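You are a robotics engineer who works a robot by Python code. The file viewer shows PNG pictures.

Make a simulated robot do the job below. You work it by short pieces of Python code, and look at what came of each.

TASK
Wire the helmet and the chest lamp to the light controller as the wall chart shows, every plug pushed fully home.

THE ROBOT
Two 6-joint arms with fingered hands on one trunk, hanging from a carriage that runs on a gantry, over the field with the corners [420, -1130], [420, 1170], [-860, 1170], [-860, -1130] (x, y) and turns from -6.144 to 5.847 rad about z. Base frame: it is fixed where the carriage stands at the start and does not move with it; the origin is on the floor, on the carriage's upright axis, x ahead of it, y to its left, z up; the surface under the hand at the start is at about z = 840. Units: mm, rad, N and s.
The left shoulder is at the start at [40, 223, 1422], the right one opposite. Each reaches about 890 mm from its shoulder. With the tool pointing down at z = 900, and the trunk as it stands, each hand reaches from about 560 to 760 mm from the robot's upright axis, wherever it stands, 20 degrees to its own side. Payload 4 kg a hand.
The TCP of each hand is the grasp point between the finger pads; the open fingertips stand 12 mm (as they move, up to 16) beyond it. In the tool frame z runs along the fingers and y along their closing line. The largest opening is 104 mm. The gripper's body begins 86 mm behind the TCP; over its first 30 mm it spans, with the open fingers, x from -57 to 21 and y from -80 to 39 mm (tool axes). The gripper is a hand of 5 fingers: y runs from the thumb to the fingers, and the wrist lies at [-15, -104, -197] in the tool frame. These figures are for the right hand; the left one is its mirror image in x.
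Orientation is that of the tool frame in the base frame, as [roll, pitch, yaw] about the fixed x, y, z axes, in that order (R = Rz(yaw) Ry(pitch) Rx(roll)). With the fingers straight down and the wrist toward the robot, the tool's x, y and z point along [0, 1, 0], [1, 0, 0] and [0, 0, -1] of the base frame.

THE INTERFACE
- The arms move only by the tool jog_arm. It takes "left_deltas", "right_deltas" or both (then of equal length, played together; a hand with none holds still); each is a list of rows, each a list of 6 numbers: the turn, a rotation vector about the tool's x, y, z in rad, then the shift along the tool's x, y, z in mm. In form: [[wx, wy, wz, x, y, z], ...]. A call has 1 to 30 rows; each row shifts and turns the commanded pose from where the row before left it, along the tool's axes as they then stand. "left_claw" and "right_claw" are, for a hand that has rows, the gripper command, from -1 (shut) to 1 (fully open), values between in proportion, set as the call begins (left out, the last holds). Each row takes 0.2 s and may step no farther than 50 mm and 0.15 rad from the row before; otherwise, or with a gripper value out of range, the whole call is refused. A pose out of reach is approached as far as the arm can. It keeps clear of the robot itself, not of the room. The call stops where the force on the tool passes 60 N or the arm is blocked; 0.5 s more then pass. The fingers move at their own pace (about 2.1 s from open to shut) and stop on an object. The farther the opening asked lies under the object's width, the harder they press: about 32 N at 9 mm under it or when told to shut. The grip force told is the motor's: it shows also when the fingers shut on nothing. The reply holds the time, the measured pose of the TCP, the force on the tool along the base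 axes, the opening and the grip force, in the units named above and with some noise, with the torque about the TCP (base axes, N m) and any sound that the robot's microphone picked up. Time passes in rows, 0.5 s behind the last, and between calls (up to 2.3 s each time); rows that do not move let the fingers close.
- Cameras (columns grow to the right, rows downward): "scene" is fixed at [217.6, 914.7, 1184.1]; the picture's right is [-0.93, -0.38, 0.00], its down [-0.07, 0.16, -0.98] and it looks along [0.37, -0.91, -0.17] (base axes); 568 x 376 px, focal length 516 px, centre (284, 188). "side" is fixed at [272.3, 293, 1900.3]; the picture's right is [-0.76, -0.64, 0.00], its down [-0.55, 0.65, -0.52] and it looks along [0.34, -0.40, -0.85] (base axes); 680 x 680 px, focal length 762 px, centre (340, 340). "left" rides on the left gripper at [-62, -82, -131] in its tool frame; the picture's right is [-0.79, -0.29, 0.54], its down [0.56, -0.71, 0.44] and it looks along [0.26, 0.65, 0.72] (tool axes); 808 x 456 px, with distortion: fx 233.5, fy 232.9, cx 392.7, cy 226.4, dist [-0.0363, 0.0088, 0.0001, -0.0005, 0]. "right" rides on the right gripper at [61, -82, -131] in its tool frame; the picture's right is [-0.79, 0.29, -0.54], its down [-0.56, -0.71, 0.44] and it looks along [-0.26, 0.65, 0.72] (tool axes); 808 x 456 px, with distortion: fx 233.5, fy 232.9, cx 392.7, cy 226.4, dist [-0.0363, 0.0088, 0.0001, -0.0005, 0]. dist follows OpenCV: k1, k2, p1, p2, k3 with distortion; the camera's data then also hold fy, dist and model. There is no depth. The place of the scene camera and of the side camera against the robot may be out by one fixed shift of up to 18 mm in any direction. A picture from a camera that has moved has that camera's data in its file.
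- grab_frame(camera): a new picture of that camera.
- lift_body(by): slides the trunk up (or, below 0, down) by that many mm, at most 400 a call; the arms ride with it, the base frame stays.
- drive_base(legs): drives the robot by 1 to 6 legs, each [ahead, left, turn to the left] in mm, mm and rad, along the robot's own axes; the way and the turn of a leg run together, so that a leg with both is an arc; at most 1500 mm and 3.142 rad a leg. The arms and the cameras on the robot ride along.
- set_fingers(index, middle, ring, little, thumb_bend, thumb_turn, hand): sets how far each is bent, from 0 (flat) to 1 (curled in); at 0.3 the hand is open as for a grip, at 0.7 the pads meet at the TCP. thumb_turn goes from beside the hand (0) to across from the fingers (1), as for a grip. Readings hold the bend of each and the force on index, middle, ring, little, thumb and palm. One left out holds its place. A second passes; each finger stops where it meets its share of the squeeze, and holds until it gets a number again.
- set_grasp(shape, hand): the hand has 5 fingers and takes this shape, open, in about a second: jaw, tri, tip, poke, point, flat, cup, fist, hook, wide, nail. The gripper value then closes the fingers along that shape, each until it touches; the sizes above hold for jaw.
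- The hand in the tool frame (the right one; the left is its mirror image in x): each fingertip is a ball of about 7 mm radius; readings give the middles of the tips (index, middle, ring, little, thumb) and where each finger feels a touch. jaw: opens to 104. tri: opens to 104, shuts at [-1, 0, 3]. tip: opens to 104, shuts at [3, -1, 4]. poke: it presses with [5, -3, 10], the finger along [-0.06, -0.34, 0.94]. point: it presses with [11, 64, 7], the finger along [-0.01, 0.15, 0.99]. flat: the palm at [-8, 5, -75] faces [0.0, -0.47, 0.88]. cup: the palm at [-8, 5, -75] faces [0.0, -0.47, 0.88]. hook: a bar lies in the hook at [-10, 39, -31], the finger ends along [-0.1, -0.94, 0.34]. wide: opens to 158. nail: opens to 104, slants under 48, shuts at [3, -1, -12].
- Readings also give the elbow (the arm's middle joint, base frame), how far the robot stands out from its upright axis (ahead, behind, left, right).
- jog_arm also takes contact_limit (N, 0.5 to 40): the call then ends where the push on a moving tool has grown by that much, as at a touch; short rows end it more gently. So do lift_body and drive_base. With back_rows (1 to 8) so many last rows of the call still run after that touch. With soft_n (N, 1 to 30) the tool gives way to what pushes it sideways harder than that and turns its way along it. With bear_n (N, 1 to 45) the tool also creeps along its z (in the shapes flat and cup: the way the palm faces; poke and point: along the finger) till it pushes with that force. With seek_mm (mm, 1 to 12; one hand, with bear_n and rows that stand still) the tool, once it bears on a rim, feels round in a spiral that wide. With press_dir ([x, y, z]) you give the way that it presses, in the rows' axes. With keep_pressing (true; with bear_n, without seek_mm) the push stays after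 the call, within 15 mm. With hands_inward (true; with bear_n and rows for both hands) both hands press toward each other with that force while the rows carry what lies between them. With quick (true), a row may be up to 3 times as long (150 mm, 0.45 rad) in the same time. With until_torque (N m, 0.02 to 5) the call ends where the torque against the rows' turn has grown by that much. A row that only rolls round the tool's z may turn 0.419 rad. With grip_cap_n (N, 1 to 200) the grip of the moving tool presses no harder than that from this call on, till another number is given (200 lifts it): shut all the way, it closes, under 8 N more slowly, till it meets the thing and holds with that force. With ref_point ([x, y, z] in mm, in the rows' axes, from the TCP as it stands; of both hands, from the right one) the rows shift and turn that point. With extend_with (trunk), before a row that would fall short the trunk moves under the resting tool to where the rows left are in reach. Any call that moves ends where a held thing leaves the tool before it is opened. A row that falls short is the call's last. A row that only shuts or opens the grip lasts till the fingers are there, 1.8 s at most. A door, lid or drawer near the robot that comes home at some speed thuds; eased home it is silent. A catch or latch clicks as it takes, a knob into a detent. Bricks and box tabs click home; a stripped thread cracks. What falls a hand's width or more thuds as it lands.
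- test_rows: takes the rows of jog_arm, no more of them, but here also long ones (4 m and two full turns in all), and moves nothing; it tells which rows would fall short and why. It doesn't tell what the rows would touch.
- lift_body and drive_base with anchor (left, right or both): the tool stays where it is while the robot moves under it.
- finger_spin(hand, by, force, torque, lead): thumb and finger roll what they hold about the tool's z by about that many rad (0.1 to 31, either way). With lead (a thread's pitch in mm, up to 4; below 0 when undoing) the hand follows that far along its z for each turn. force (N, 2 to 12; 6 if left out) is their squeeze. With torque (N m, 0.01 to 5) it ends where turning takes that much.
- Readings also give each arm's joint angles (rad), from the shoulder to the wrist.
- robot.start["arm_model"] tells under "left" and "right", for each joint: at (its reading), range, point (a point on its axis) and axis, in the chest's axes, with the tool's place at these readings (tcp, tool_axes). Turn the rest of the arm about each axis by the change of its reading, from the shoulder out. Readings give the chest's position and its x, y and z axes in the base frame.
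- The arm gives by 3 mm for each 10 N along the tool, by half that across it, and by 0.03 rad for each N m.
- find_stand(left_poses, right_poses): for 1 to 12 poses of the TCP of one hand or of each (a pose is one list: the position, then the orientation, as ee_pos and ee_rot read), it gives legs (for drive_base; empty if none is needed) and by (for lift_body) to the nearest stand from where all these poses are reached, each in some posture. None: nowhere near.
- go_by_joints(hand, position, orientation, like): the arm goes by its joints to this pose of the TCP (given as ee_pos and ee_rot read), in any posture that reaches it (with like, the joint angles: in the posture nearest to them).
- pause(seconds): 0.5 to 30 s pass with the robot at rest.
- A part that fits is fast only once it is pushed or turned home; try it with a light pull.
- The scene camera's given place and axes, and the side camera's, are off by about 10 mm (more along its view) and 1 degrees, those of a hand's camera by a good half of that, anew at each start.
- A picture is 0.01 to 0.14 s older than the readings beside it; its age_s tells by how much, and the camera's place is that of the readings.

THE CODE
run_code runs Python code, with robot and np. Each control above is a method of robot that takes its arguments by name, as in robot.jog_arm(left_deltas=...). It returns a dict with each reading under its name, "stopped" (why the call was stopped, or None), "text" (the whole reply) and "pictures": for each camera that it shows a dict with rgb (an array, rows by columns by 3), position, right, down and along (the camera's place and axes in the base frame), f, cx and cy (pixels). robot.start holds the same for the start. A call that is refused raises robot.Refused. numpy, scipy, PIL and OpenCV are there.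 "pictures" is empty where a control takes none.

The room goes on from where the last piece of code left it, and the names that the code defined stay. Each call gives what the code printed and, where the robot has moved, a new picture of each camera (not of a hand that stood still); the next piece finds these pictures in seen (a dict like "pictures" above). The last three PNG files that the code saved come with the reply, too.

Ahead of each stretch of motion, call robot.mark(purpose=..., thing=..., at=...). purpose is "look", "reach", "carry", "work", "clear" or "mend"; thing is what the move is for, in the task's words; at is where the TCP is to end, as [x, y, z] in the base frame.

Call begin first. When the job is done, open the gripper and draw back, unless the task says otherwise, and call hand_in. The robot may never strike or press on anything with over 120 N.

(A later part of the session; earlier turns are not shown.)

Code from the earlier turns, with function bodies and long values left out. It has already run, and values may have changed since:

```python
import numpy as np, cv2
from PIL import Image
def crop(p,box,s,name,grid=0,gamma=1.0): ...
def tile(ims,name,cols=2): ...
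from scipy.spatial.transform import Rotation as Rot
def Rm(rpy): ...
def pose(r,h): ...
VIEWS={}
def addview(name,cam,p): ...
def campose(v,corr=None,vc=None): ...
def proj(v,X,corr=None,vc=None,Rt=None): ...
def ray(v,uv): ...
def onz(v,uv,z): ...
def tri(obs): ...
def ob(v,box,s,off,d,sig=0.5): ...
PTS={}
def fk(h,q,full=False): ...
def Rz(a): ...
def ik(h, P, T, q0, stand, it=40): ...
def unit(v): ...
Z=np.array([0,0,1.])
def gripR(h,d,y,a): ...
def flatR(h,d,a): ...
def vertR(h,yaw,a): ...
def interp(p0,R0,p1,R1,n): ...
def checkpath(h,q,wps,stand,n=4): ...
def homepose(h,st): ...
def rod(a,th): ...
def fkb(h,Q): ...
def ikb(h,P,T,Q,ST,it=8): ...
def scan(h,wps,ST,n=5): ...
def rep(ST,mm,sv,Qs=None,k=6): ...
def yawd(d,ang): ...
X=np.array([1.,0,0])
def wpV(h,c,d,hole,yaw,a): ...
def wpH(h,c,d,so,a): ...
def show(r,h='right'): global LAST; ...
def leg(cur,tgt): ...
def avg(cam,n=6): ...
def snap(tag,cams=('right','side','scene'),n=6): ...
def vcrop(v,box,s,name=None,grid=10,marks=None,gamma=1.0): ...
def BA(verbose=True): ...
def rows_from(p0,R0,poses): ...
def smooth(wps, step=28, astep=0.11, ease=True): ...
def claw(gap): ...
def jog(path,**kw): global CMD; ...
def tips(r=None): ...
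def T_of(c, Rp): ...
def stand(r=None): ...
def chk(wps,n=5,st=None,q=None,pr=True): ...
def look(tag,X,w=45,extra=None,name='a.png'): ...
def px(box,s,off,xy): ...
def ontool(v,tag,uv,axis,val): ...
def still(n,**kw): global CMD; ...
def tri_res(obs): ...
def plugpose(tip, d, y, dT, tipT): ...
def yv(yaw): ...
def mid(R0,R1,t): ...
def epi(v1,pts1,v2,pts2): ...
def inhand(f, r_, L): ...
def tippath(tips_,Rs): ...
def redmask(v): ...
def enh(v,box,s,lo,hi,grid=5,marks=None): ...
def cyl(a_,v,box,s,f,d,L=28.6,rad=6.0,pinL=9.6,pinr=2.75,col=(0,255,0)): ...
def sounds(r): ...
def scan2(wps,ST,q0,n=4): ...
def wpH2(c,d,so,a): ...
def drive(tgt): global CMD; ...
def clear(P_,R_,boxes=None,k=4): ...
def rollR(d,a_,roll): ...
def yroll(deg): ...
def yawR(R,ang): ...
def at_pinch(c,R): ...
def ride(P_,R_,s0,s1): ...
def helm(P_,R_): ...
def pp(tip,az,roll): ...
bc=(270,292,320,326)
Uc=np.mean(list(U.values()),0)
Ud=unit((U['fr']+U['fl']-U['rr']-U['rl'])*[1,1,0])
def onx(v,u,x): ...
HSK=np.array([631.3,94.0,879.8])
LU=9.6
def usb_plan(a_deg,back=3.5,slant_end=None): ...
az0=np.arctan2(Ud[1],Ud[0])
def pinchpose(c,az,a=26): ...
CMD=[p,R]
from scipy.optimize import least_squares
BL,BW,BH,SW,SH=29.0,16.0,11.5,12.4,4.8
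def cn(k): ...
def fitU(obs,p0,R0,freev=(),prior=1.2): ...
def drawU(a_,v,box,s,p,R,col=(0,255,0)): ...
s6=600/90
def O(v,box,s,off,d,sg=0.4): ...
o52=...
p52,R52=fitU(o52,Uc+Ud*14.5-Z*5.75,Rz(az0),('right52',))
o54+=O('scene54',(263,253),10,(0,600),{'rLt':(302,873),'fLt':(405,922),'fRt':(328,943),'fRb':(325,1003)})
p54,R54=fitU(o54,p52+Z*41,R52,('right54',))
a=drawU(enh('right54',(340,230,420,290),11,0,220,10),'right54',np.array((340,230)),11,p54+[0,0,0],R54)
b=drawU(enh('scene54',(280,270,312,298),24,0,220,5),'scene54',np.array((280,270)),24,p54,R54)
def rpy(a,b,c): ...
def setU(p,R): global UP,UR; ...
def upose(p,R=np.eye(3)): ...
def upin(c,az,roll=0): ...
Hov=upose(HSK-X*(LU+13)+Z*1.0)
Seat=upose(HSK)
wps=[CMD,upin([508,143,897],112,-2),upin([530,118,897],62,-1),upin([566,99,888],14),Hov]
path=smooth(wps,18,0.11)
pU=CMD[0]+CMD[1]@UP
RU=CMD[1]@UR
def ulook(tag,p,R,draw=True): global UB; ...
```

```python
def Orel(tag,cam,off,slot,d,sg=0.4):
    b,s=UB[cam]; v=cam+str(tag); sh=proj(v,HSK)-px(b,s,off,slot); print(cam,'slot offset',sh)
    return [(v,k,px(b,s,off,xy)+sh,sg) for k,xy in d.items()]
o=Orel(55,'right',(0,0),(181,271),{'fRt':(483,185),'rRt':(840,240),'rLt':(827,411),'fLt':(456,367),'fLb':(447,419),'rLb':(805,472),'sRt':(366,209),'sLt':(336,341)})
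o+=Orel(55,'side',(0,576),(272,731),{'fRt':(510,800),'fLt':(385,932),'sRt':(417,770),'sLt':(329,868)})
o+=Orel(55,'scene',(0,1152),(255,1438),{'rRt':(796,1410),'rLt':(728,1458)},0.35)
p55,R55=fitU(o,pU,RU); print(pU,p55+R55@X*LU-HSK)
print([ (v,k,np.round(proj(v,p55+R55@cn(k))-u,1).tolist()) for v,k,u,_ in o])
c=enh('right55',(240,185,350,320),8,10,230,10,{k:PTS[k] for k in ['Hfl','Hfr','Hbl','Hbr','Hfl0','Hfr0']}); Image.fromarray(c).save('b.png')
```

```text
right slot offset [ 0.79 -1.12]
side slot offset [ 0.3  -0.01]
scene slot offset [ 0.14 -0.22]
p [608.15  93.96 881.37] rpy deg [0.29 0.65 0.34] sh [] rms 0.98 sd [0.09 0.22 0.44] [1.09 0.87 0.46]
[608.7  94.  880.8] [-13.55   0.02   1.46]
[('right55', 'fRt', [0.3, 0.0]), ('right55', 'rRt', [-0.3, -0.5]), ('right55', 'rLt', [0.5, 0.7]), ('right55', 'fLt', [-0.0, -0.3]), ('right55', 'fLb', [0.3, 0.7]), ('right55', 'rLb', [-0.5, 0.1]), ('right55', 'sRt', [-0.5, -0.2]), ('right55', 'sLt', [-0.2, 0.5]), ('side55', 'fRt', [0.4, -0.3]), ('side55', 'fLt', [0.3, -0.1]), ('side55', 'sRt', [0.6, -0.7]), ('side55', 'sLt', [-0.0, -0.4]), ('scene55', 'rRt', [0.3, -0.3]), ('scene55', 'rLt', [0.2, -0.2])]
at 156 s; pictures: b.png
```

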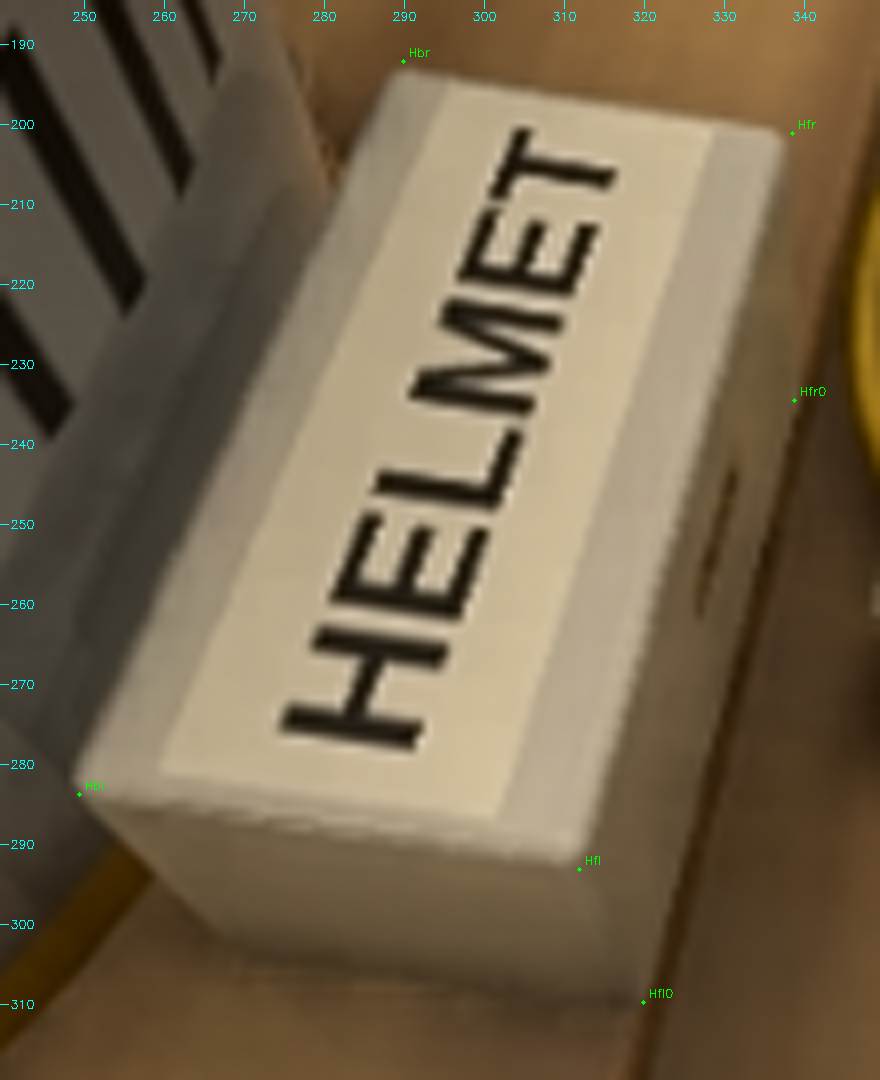

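```python
setU(p55-Z*0.15,rpy(0.6,0.1,0.3))
g=upose(HSK-X*(LU+2.5)); Seat=upose(HSK)
robot.mark(purpose='work',thing='USB plug of the yellow lead into the helmet socket',at=Seat[0].tolist())
r=jog(smooth([CMD,g],3.5,0.02))
snap(56,n=10)
pU=CMD[0]+CMD[1]@UP; RU=CMD[1]@UR
ulook(56,pU,RU)
```

```text
stopped: None t 157.9
  right_ee_pos [603.0, 93.6, 868.1]
  right_ee_rot [-3.041, -0.415, -0.271]
  right_wrist_force [0.2, 0.2, -0.1]
  right_wrist_torque [0.01, 0.0, 0.0]
  right_finger_gap 12.4
  right_finger_force 3.4
  right_shape nail
  right_bend [0.74, 0.98, 0.99, 1.0, 0.5, 1.0]
  right_finger forces [3.3, 0.0, 0.0, 0.0, 3.4, 0.1]
  right_fingertips [[7.3, 10.5, -11.8], [-10.1, -2.5, -55.6], [-27.3, -5.9, -62.3], [-41.7, -7.6, -67.6], [0.2, -16.6, -12.8]]
  right_touch [[5.9, 5.9, -12.1], None, None, None, [2.2, -10.6, -12.8]]
  right_joint angles [0.091, 0.028, 0.0, 1.353, -0.646, -1.484, 2.37]
  right_elbow [225.1, 144.5, 1081.2]
  right joints allow a turn about the tool's z of [0.698, -1.92]
  robot x, y, heading [51.8, 333.4, 0.34]
  chest position [51.6, 330.6, 1421.9]
  err vs goal [ 0.26  0.21 -1.64] [-4.32  2.35  0.64] mrad
{'right': ((309, 219, 419, 291), 8), 'side': ((213, 470, 267, 506), 16), 'scene': ((222, 256, 266, 284), 20)} [(576, 880, 3), (576, 880, 3), (576, 864, 3), (576, 864, 3), (560, 880, 3), (560, 880, 3)]
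at 158 s; pictures: scene, right, side, a.png
```

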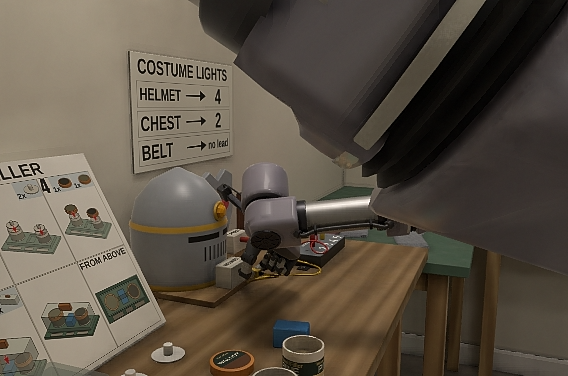

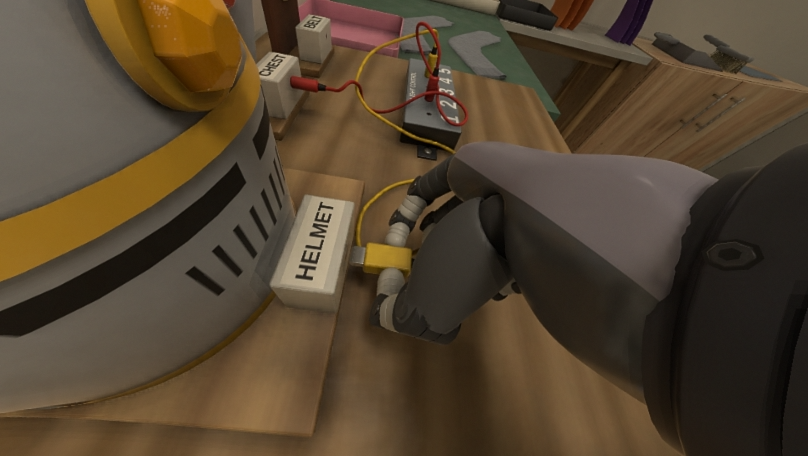

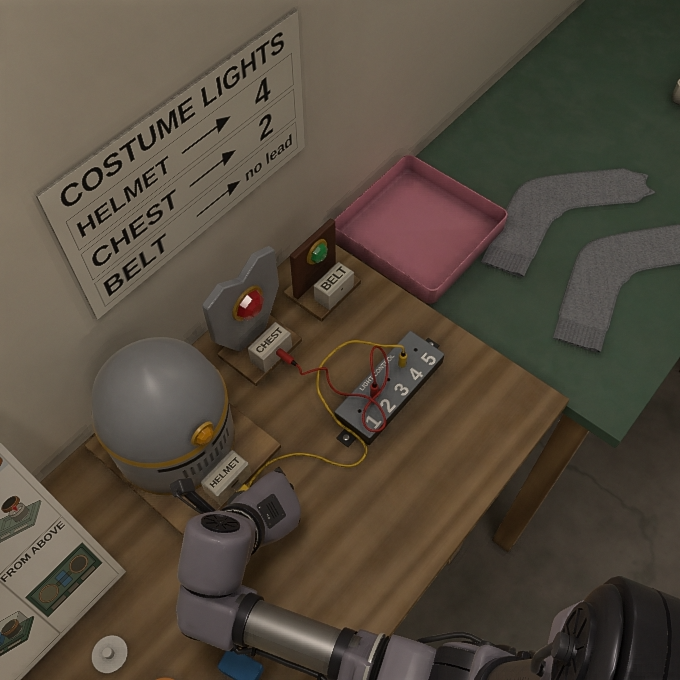

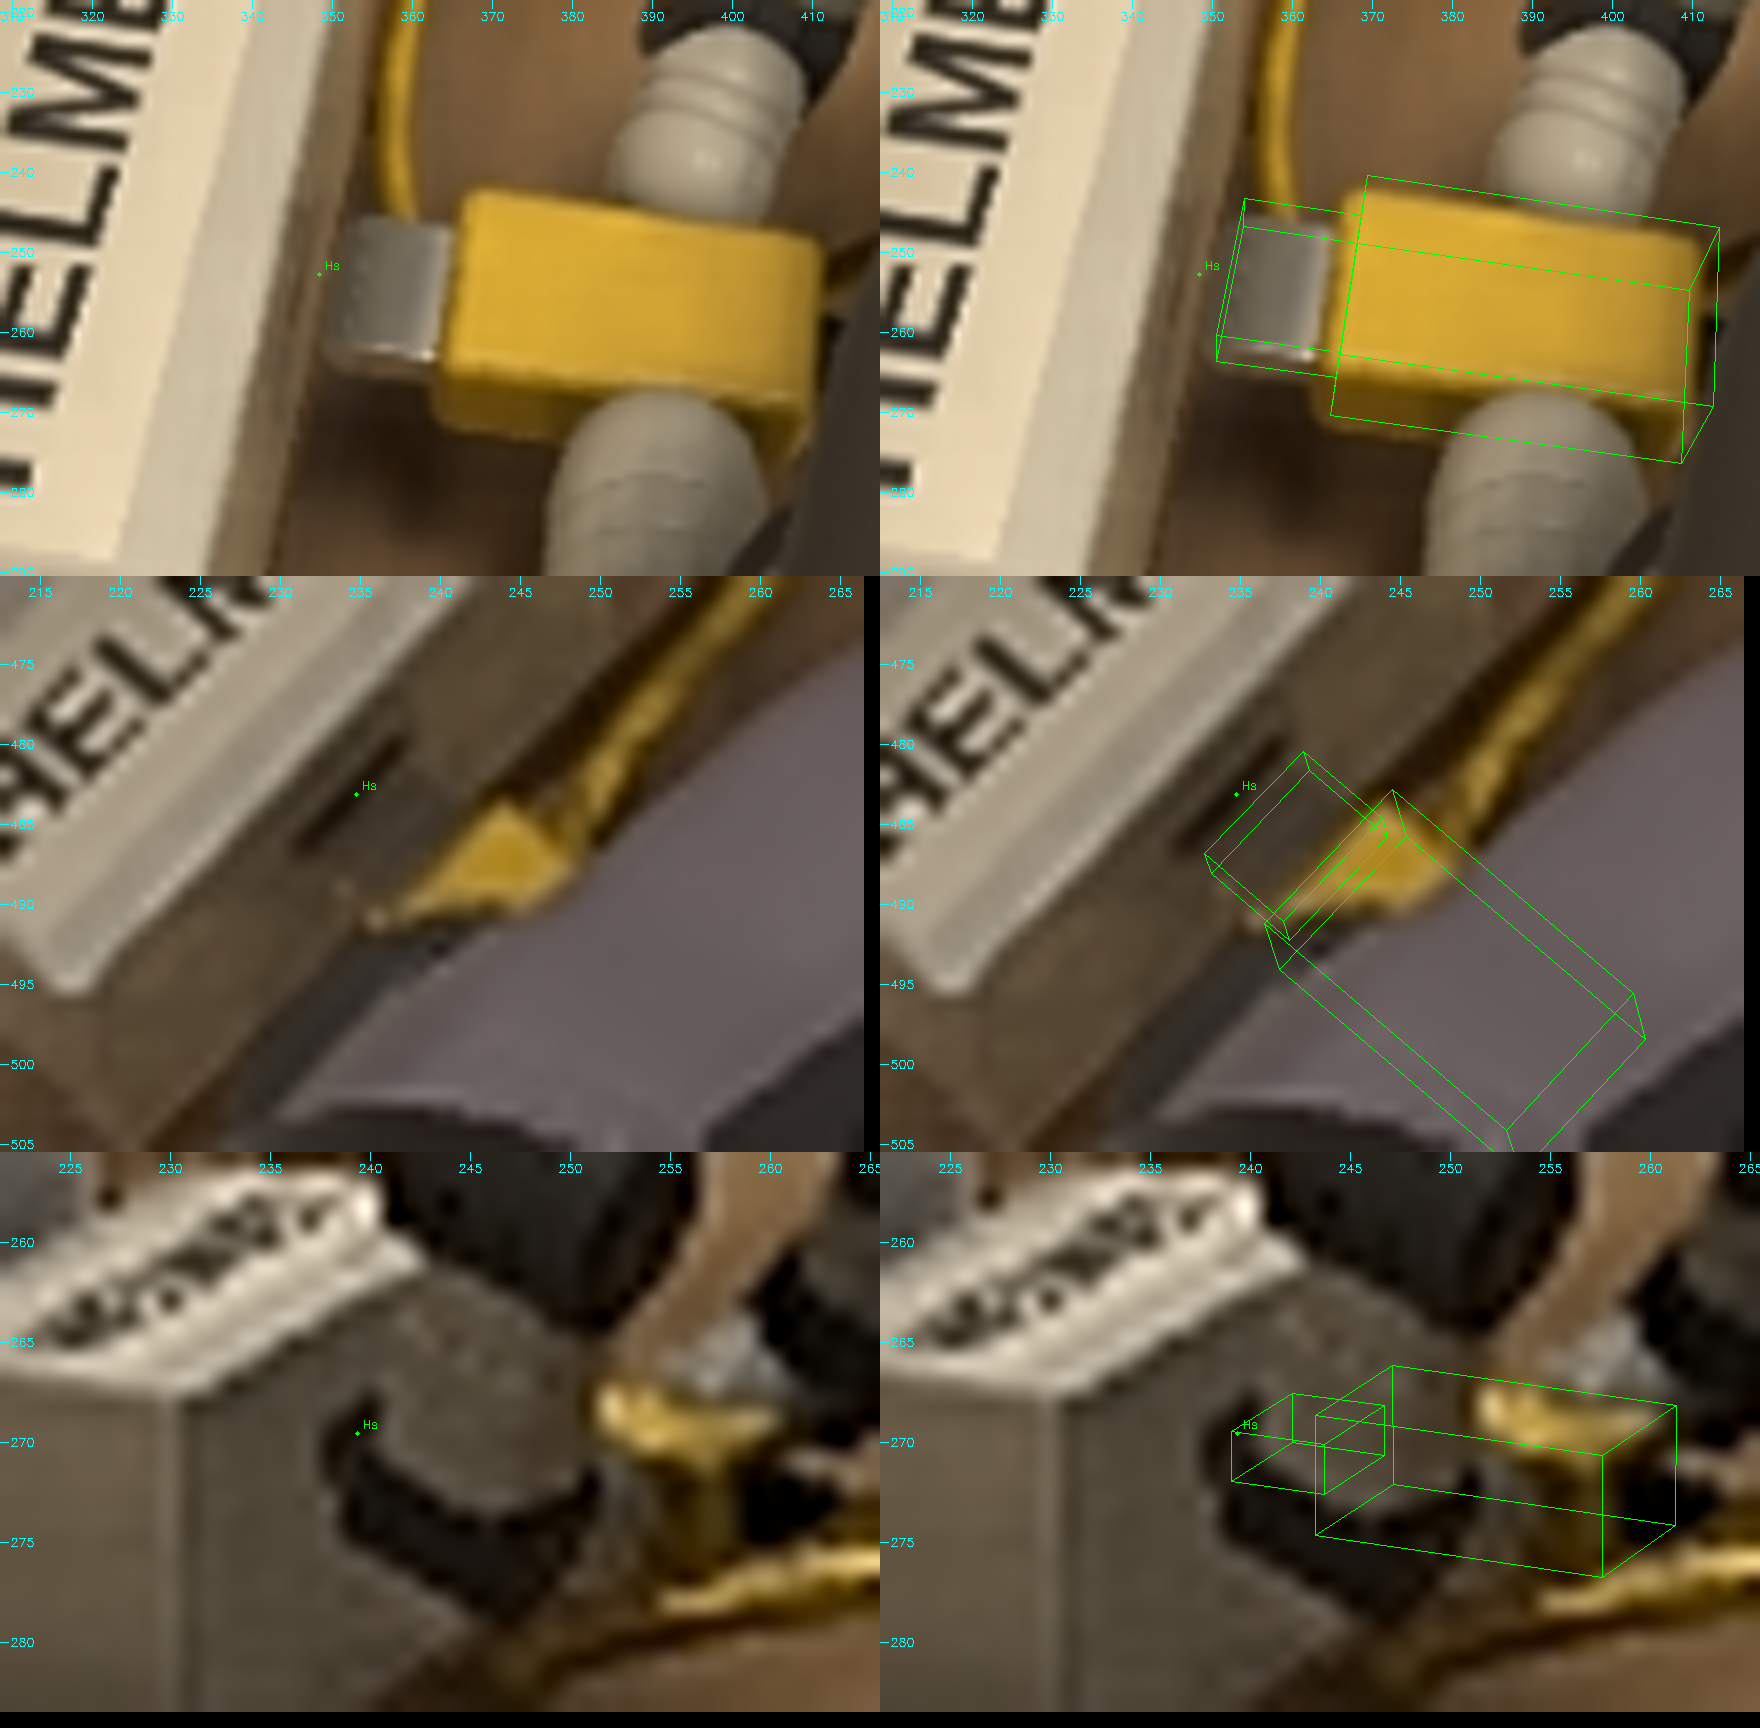

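```python
def plane_img(v,z,x0,x1,y0,y1,res=0.25):
    xs=np.arange(x0,x1,res); ys=np.arange(y0,y1,res); XX,YY=np.meshgrid(xs,ys)
    u=proj(v,np.c_[XX.ravel(),YY.ravel(),np.full(XX.size,z)])-0.5
    g=VIEWS[v]['rgb'].astype(np.float32).mean(2)
    return cv2.remap(g,u[:,0].reshape(XX.shape).astype(np.float32),u[:,1].reshape(XX.shape).astype(np.float32),cv2.INTER_CUBIC)
def camshift(v0,v1,z=895,reg=(634,662,65,124)):
    # shift of the world as seen in v1 against v0 (dx,dy,dz) by direct alignment on the label
    xs=np.arange(reg[0],reg[1],0.4); ys=np.arange(reg[2],reg[3],0.4); XX,YY=np.meshgrid(xs,ys); P_=np.c_[XX.ravel(),YY.ravel(),np.full(XX.size,z)]
    from scipy.ndimage import map_coordinates,gaussian_filter
    def samp(v,P_):
        u=proj(v,P_)-0.5; a=map_coordinates(GG[v],[u[:,1],u[:,0]],order=3); return (a-a.mean())/a.std()
    GG={v:gaussian_filter(VIEWS[v]['rgb'].astype(float).mean(2),0.7) for v in (v0,v1)}
    t=samp(v0,P_); c=P_.mean(0)
    f=lambda x: samp(v1,(P_-c)@Rz(x[3]/100).T+c+x[:3])-t
    s=least_squares(f,np.zeros(4),diff_step=None,x_scale=1.0,method='lm'); return s.x,np.sqrt(np.mean(s.fun**2))
sh,rms=camshift('right55','right56'); print(sh,rms)
R5,t5=campose('right55'); R6,t6=campose('right56')
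# plug as seen in view 55 (unshifted), carried along with the camera
o55=[x for x in o if x[0]=='right55']
d5=least_squares(lambda x: np.concatenate([proj('right55',p55+R55@cn(k)+np.r_[x,0])-(u-np.array([0.79,-1.12])) for _,k,u,_ in o55]),[0,0]).x; d5=np.r_[d5,0]; print(d5)
p56=R6@R5.T@(p55+d5-t5)+t6-sh[:3]-d5; R56=R6@R5.T@R55
print(p56+R56@X*LU-HSK, np.degrees(Rot.from_matrix(R56).as_euler('xyz')))
o2_=Orel(56,'side',(0,576),(352,795),{'fRt':(506,797),'fLt':(372,927)})
b,s=UB['scene']; o2_+=[('scene56',k,px(b,s,(0,1152),xy)+[0.14,-0.22],0.35) for k,xy in {'rRt':(793,1412),'rLt':(718,1459)}.items()]
print([ (v,k,np.round(proj(v,p56+R56@cn(k))-u,1).tolist()) for v,k,u,_ in o2_])
```

```text
[ 0.93  0.35  1.06 -0.08] 0.07145628062735711
[0.38 0.75 0.  ]
[-2.5  -0.2  -1.19] [-0.23  0.48 -0.15]
side slot offset [ 0.3  -0.01]
[('side56', 'fRt', [0.2, -0.3]), ('side56', 'fLt', [0.6, -0.1]), ('scene56', 'rRt', [0.0, 0.3]), ('scene56', 'rLt', [0.0, 0.5])]
at 158 s; pictures: none, as the robot has not moved
```

```python
P0=CMD[0].copy(); R0=CMD[1]
dl=np.array([0.5,0.2,1.0])
path=[(P0+dl,R0)]+[(P0+dl+X*1.0*k,R0) for k in range(1,11)]
pm0=pose(LAST,'right')[0]
r=jog(path,contact_limit=3); print(sounds(r), pose(r,'right')[0]-pm0)
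snap(57,n=6)
ulook(57,CMD[0]+R0@UP,R0@UR)
```

```text
stopped: stopped in row 9 (right hand): the force on the tool changed by as much as was asked; the commanded pose now lies on the row's line, as far along as the tool got t 160.2
  right_ee_pos [608.9, 94.6, 871.1]
  right_ee_rot [-3.036, -0.416, -0.273]
  right_wrist_force [-1.0, -0.2, -0.8]
  right_wrist_torque [0.01, 0.02, -0.02]
  right_finger_gap 10.3
  right_finger_force 5.6
  right_shape nail
  right_bend [0.74, 0.99, 1.0, 1.0, 0.5, 1.0]
  right_finger forces [5.1, 0.0, 0.0, 0.0, 5.2, 0.1]
  right_fingertips [[7.2, 9.7, -11.2], [-10.0, -3.6, -55.8], [-27.0, -4.4, -63.7], [-43.7, -8.4, -69.2], [-0.6, -15.9, -12.1]]
  right_touch [[3.7, 5.9, -9.6], None, None, None, [1.9, -10.7, -10.7]]
  right_joint angles [0.106, 0.03, 0.0, 1.34, -0.644, -1.485, 2.368]
  right_elbow [233.0, 148.1, 1085.1]
  right joints allow a turn about the tool's z of [0.698, -1.92]
  robot x, y, heading [51.8, 333.4, 0.34]
  chest position [51.6, 330.7, 1421.9]
  stopped in row 9 (right hand) the force on the tool changed by as much as was asked; the commanded pose now lies on the row's line, as far along as the tool got
  err vs goal [-4.34  1.01  0.36] [-0.19  0.15  0.66] mrad
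["stopped in row 9 (right hand): the force on the tool changed by as much as was asked; the commanded pose now lies on the row's line, as far along as the tool got"]
None [5.9 1.  3. ]
{'right': ((309, 220, 419, 292), 8), 'side': ((209, 467, 263, 503), 16), 'scene': ((219, 255, 263, 283), 20)} [(576, 880, 3), (576, 880, 3), (576, 864, 3), (576, 864, 3), (560, 880, 3), (560, 880, 3)]
at 160 s; pictures: scene, right, side, a.png
```

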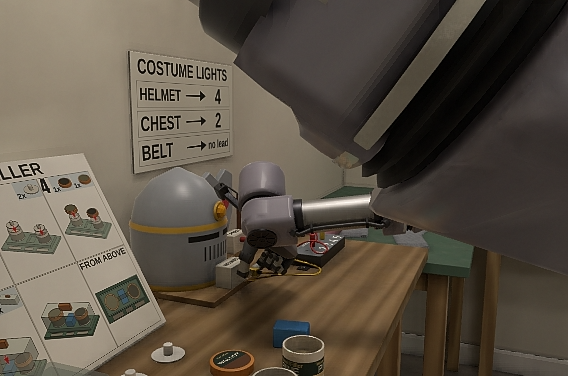

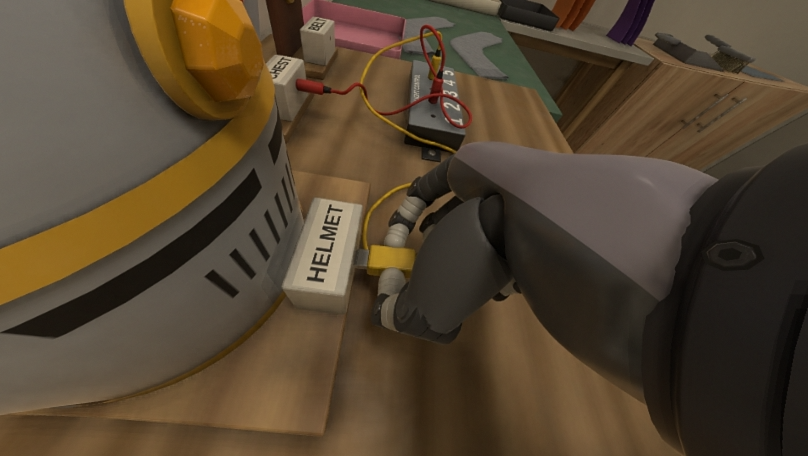

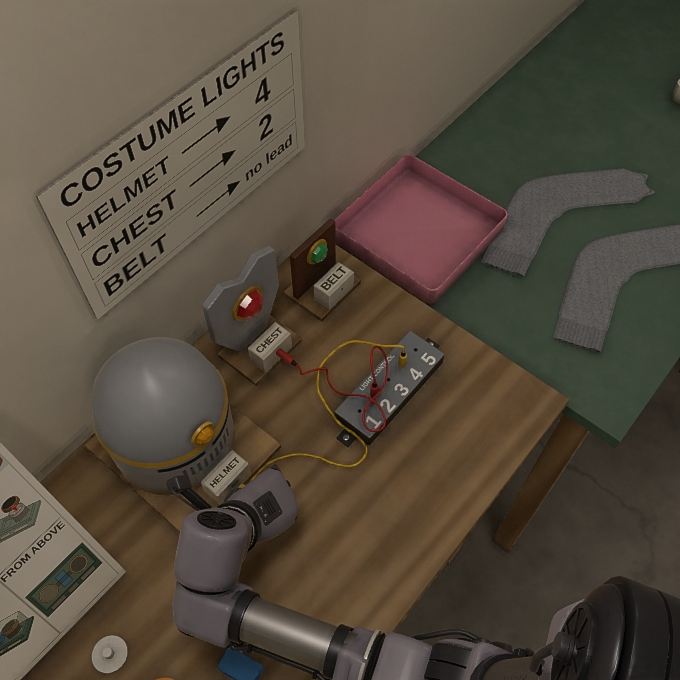

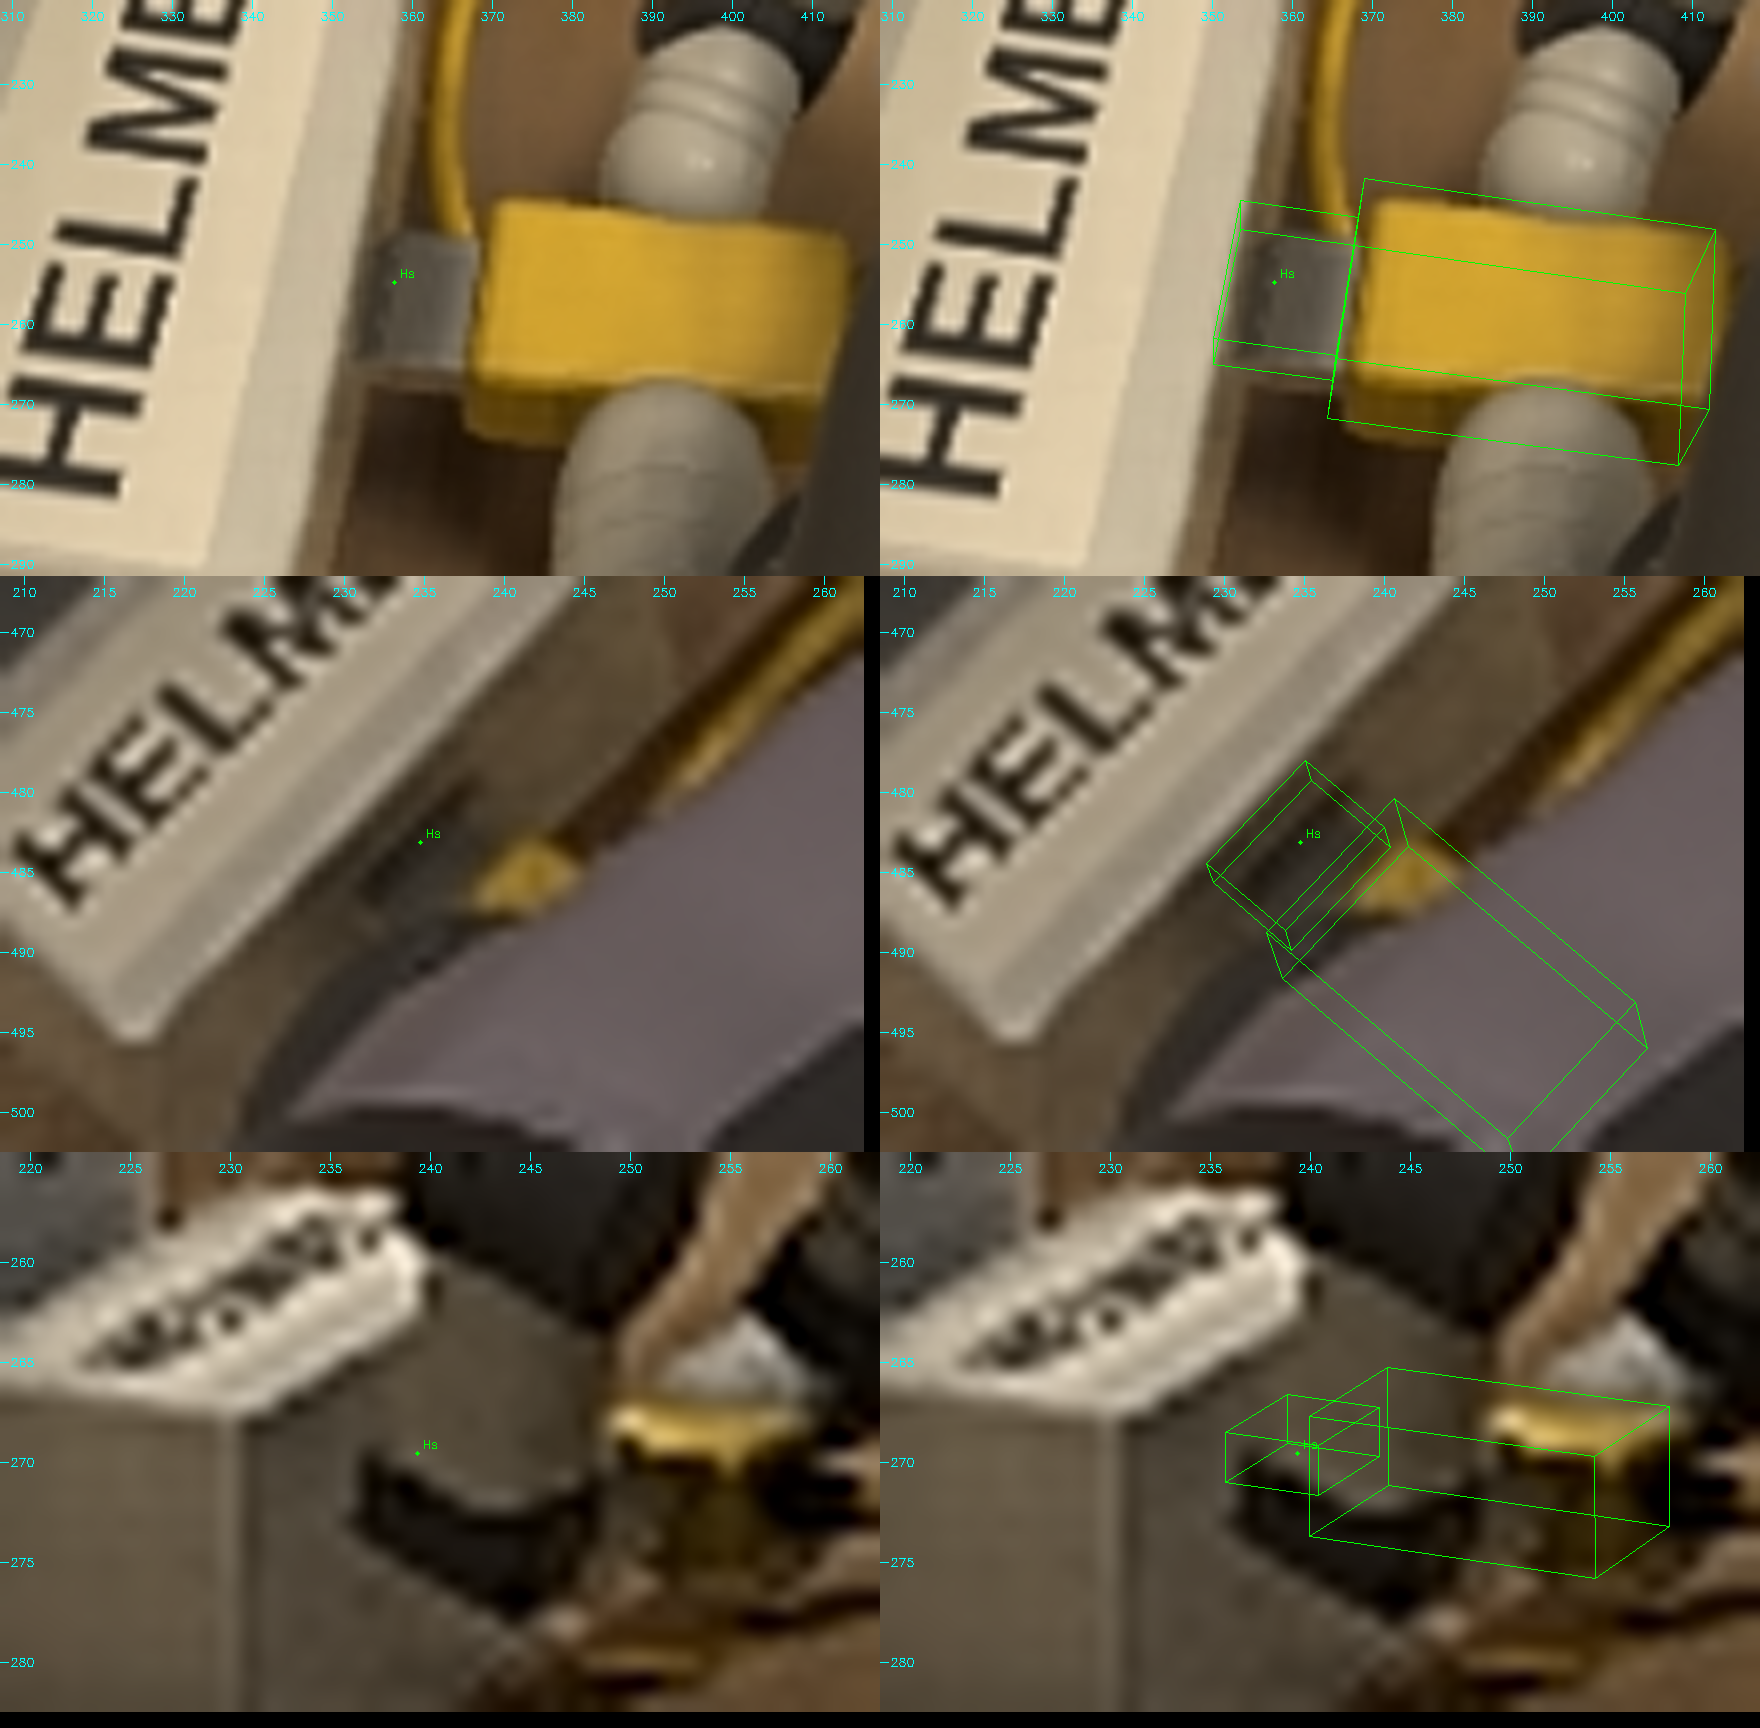

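```python
sh,rms=camshift('right55','right57'); print(sh,rms)
b,s=UB['right']
obs=[('right57',k,px(b,s,(0,0),xy),0.4) for k,xy in {'fRt':(498,196),'rRt':(850,236),'fLt':(472,381),'fLb':(462,428),'bRt':(478,237),'bLt':(462,368)}.items()]
# undo the view's offset so that it agrees with view 55 and the slot
def shiftobs(obs,d,p,R): return [(v,k,u-(proj(v,p+R@cn(k)+d)-proj(v,p+R@cn(k))),sg) for v,k,u,sg in obs]
pg=HSK-X*7.5
obs=shiftobs(obs,sh[:3]+d5,pg,np.eye(3))
obs+=Orel(57,'side',(0,576),(416,843),{'fRt':(540,836)})
b,s=UB['scene']; obs+=[('scene57',k,px(b,s,(0,1152),xy)+[0.14,-0.22],0.35) for k,xy in {'rRt':(812,1405),'rLt':(735,1455)}.items()]
p57,R57=fitU(obs,pg,np.eye(3)); print(p57-HSK,p57+R57@X*LU-HSK,p57-R57@X*16-HSK)
print([ (v,k,np.round(proj(v,p57+R57@cn(k))-u,1).tolist()) for v,k,u,_ in obs])
R7,t7=campose('right57'); print('hand moved since 55 (true):',(R7@R5.T@(p55+d5-t5)+t7-sh[:3]-d5)-HSK)
a=enh('right56',(340,232,420,282),11,0,160,5); b_=enh('right57',(340,232,420,282),11,0,160,5); tile([a,b_],'a.png')
```

```text
[ 1.41  0.54  1.3  -0.1 ] 0.08993343834854436
side slot offset [ 0.3  -0.01]
p [622.45  95.38 880.3 ] rpy deg [-1.17  2.4   0.28] sh [] rms 1.51 sd [0.12 0.38 0.72] [1.45 1.28 0.67]
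[-8.85  1.38  0.5 ] [0.74 1.43 0.1 ] [-24.83   1.3    1.17]
[('right57', 'fRt', [-0.7, -0.4]), ('right57', 'rRt', [-0.0, -0.0]), ('right57', 'fLt', [-0.9, -0.5]), ('right57', 'fLb', [0.1, 0.8]), ('right57', 'bRt', [1.3, -0.6]), ('right57', 'bLt', [0.7, 0.6]), ('side57', 'fRt', [-0.7, -0.8]), ('scene57', 'rRt', [-0.0, 0.2]), ('scene57', 'rLt', [0.2, 0.4])]
hand moved since 55 (true): [-6.57  0.13  0.6 ]
at 160 s; pictures: a.png
```

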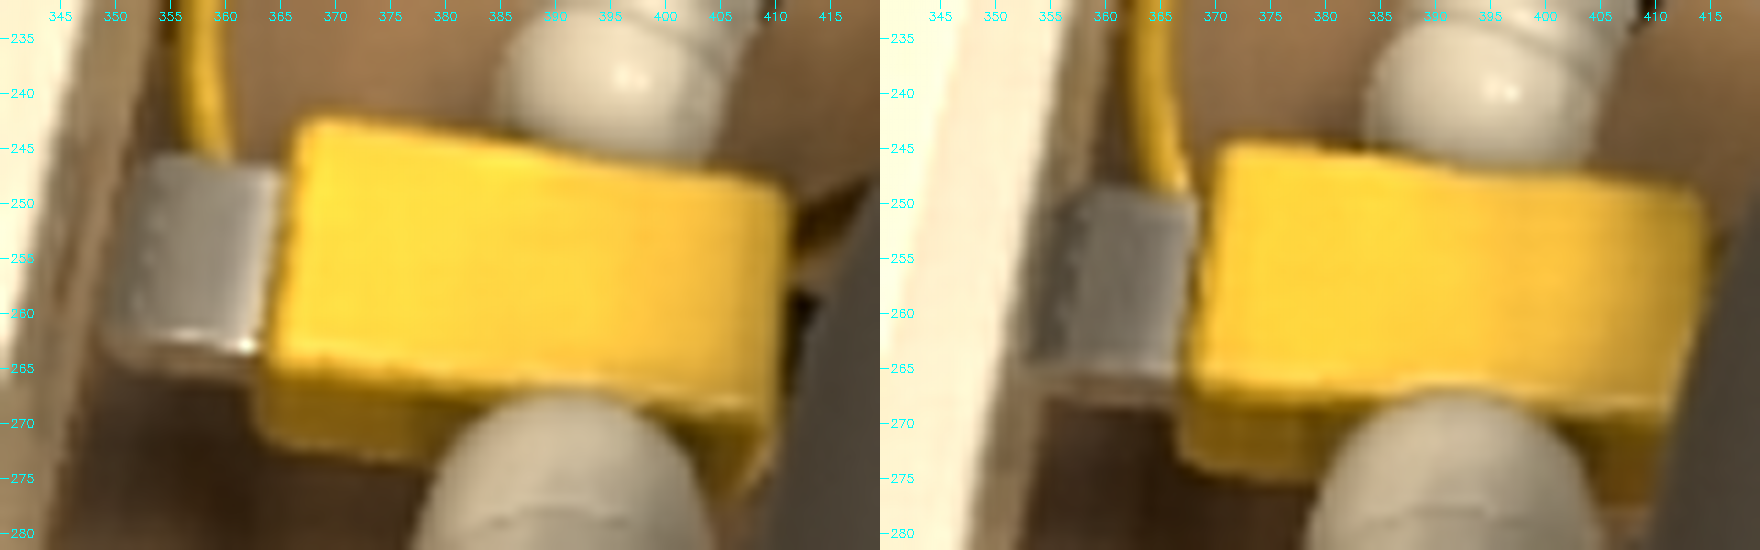

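```python
for c,n in (('scene',24),('side',24),('right',10)):
    addview(c+'58',c,avg(c,n))
ims=[]
for t in ('55','56','58'):
    u=proj('scene'+t,{'55':p55,'56':p56,'58':p57}[t]); b=(int(u[0])-10,260,int(u[0])+26,282); ims.append(enh('scene'+t,b,24,0,150,2)); print(b)
ims.append(enh('side56',(222,472,258,496),22,30,130,2)); ims.append(enh('side58',(222,472,258,496),22,30,130,2));  ims.append(enh('side47',(222,472,258,496),22,30,160,2))
tile([ims[0],ims[5],ims[1],ims[3],ims[2],ims[4]],'a.png')
a=enh('right56',(340,235,380,280),20,10,140,5); b_=enh('right58',(344,235,384,280),20,10,140,5); tile([a,b_],'b.png')
```

```text
(241, 260, 277, 282)
(235, 260, 271, 282)
(233, 260, 269, 282)
at 160 s; pictures: a.png, b.png
```

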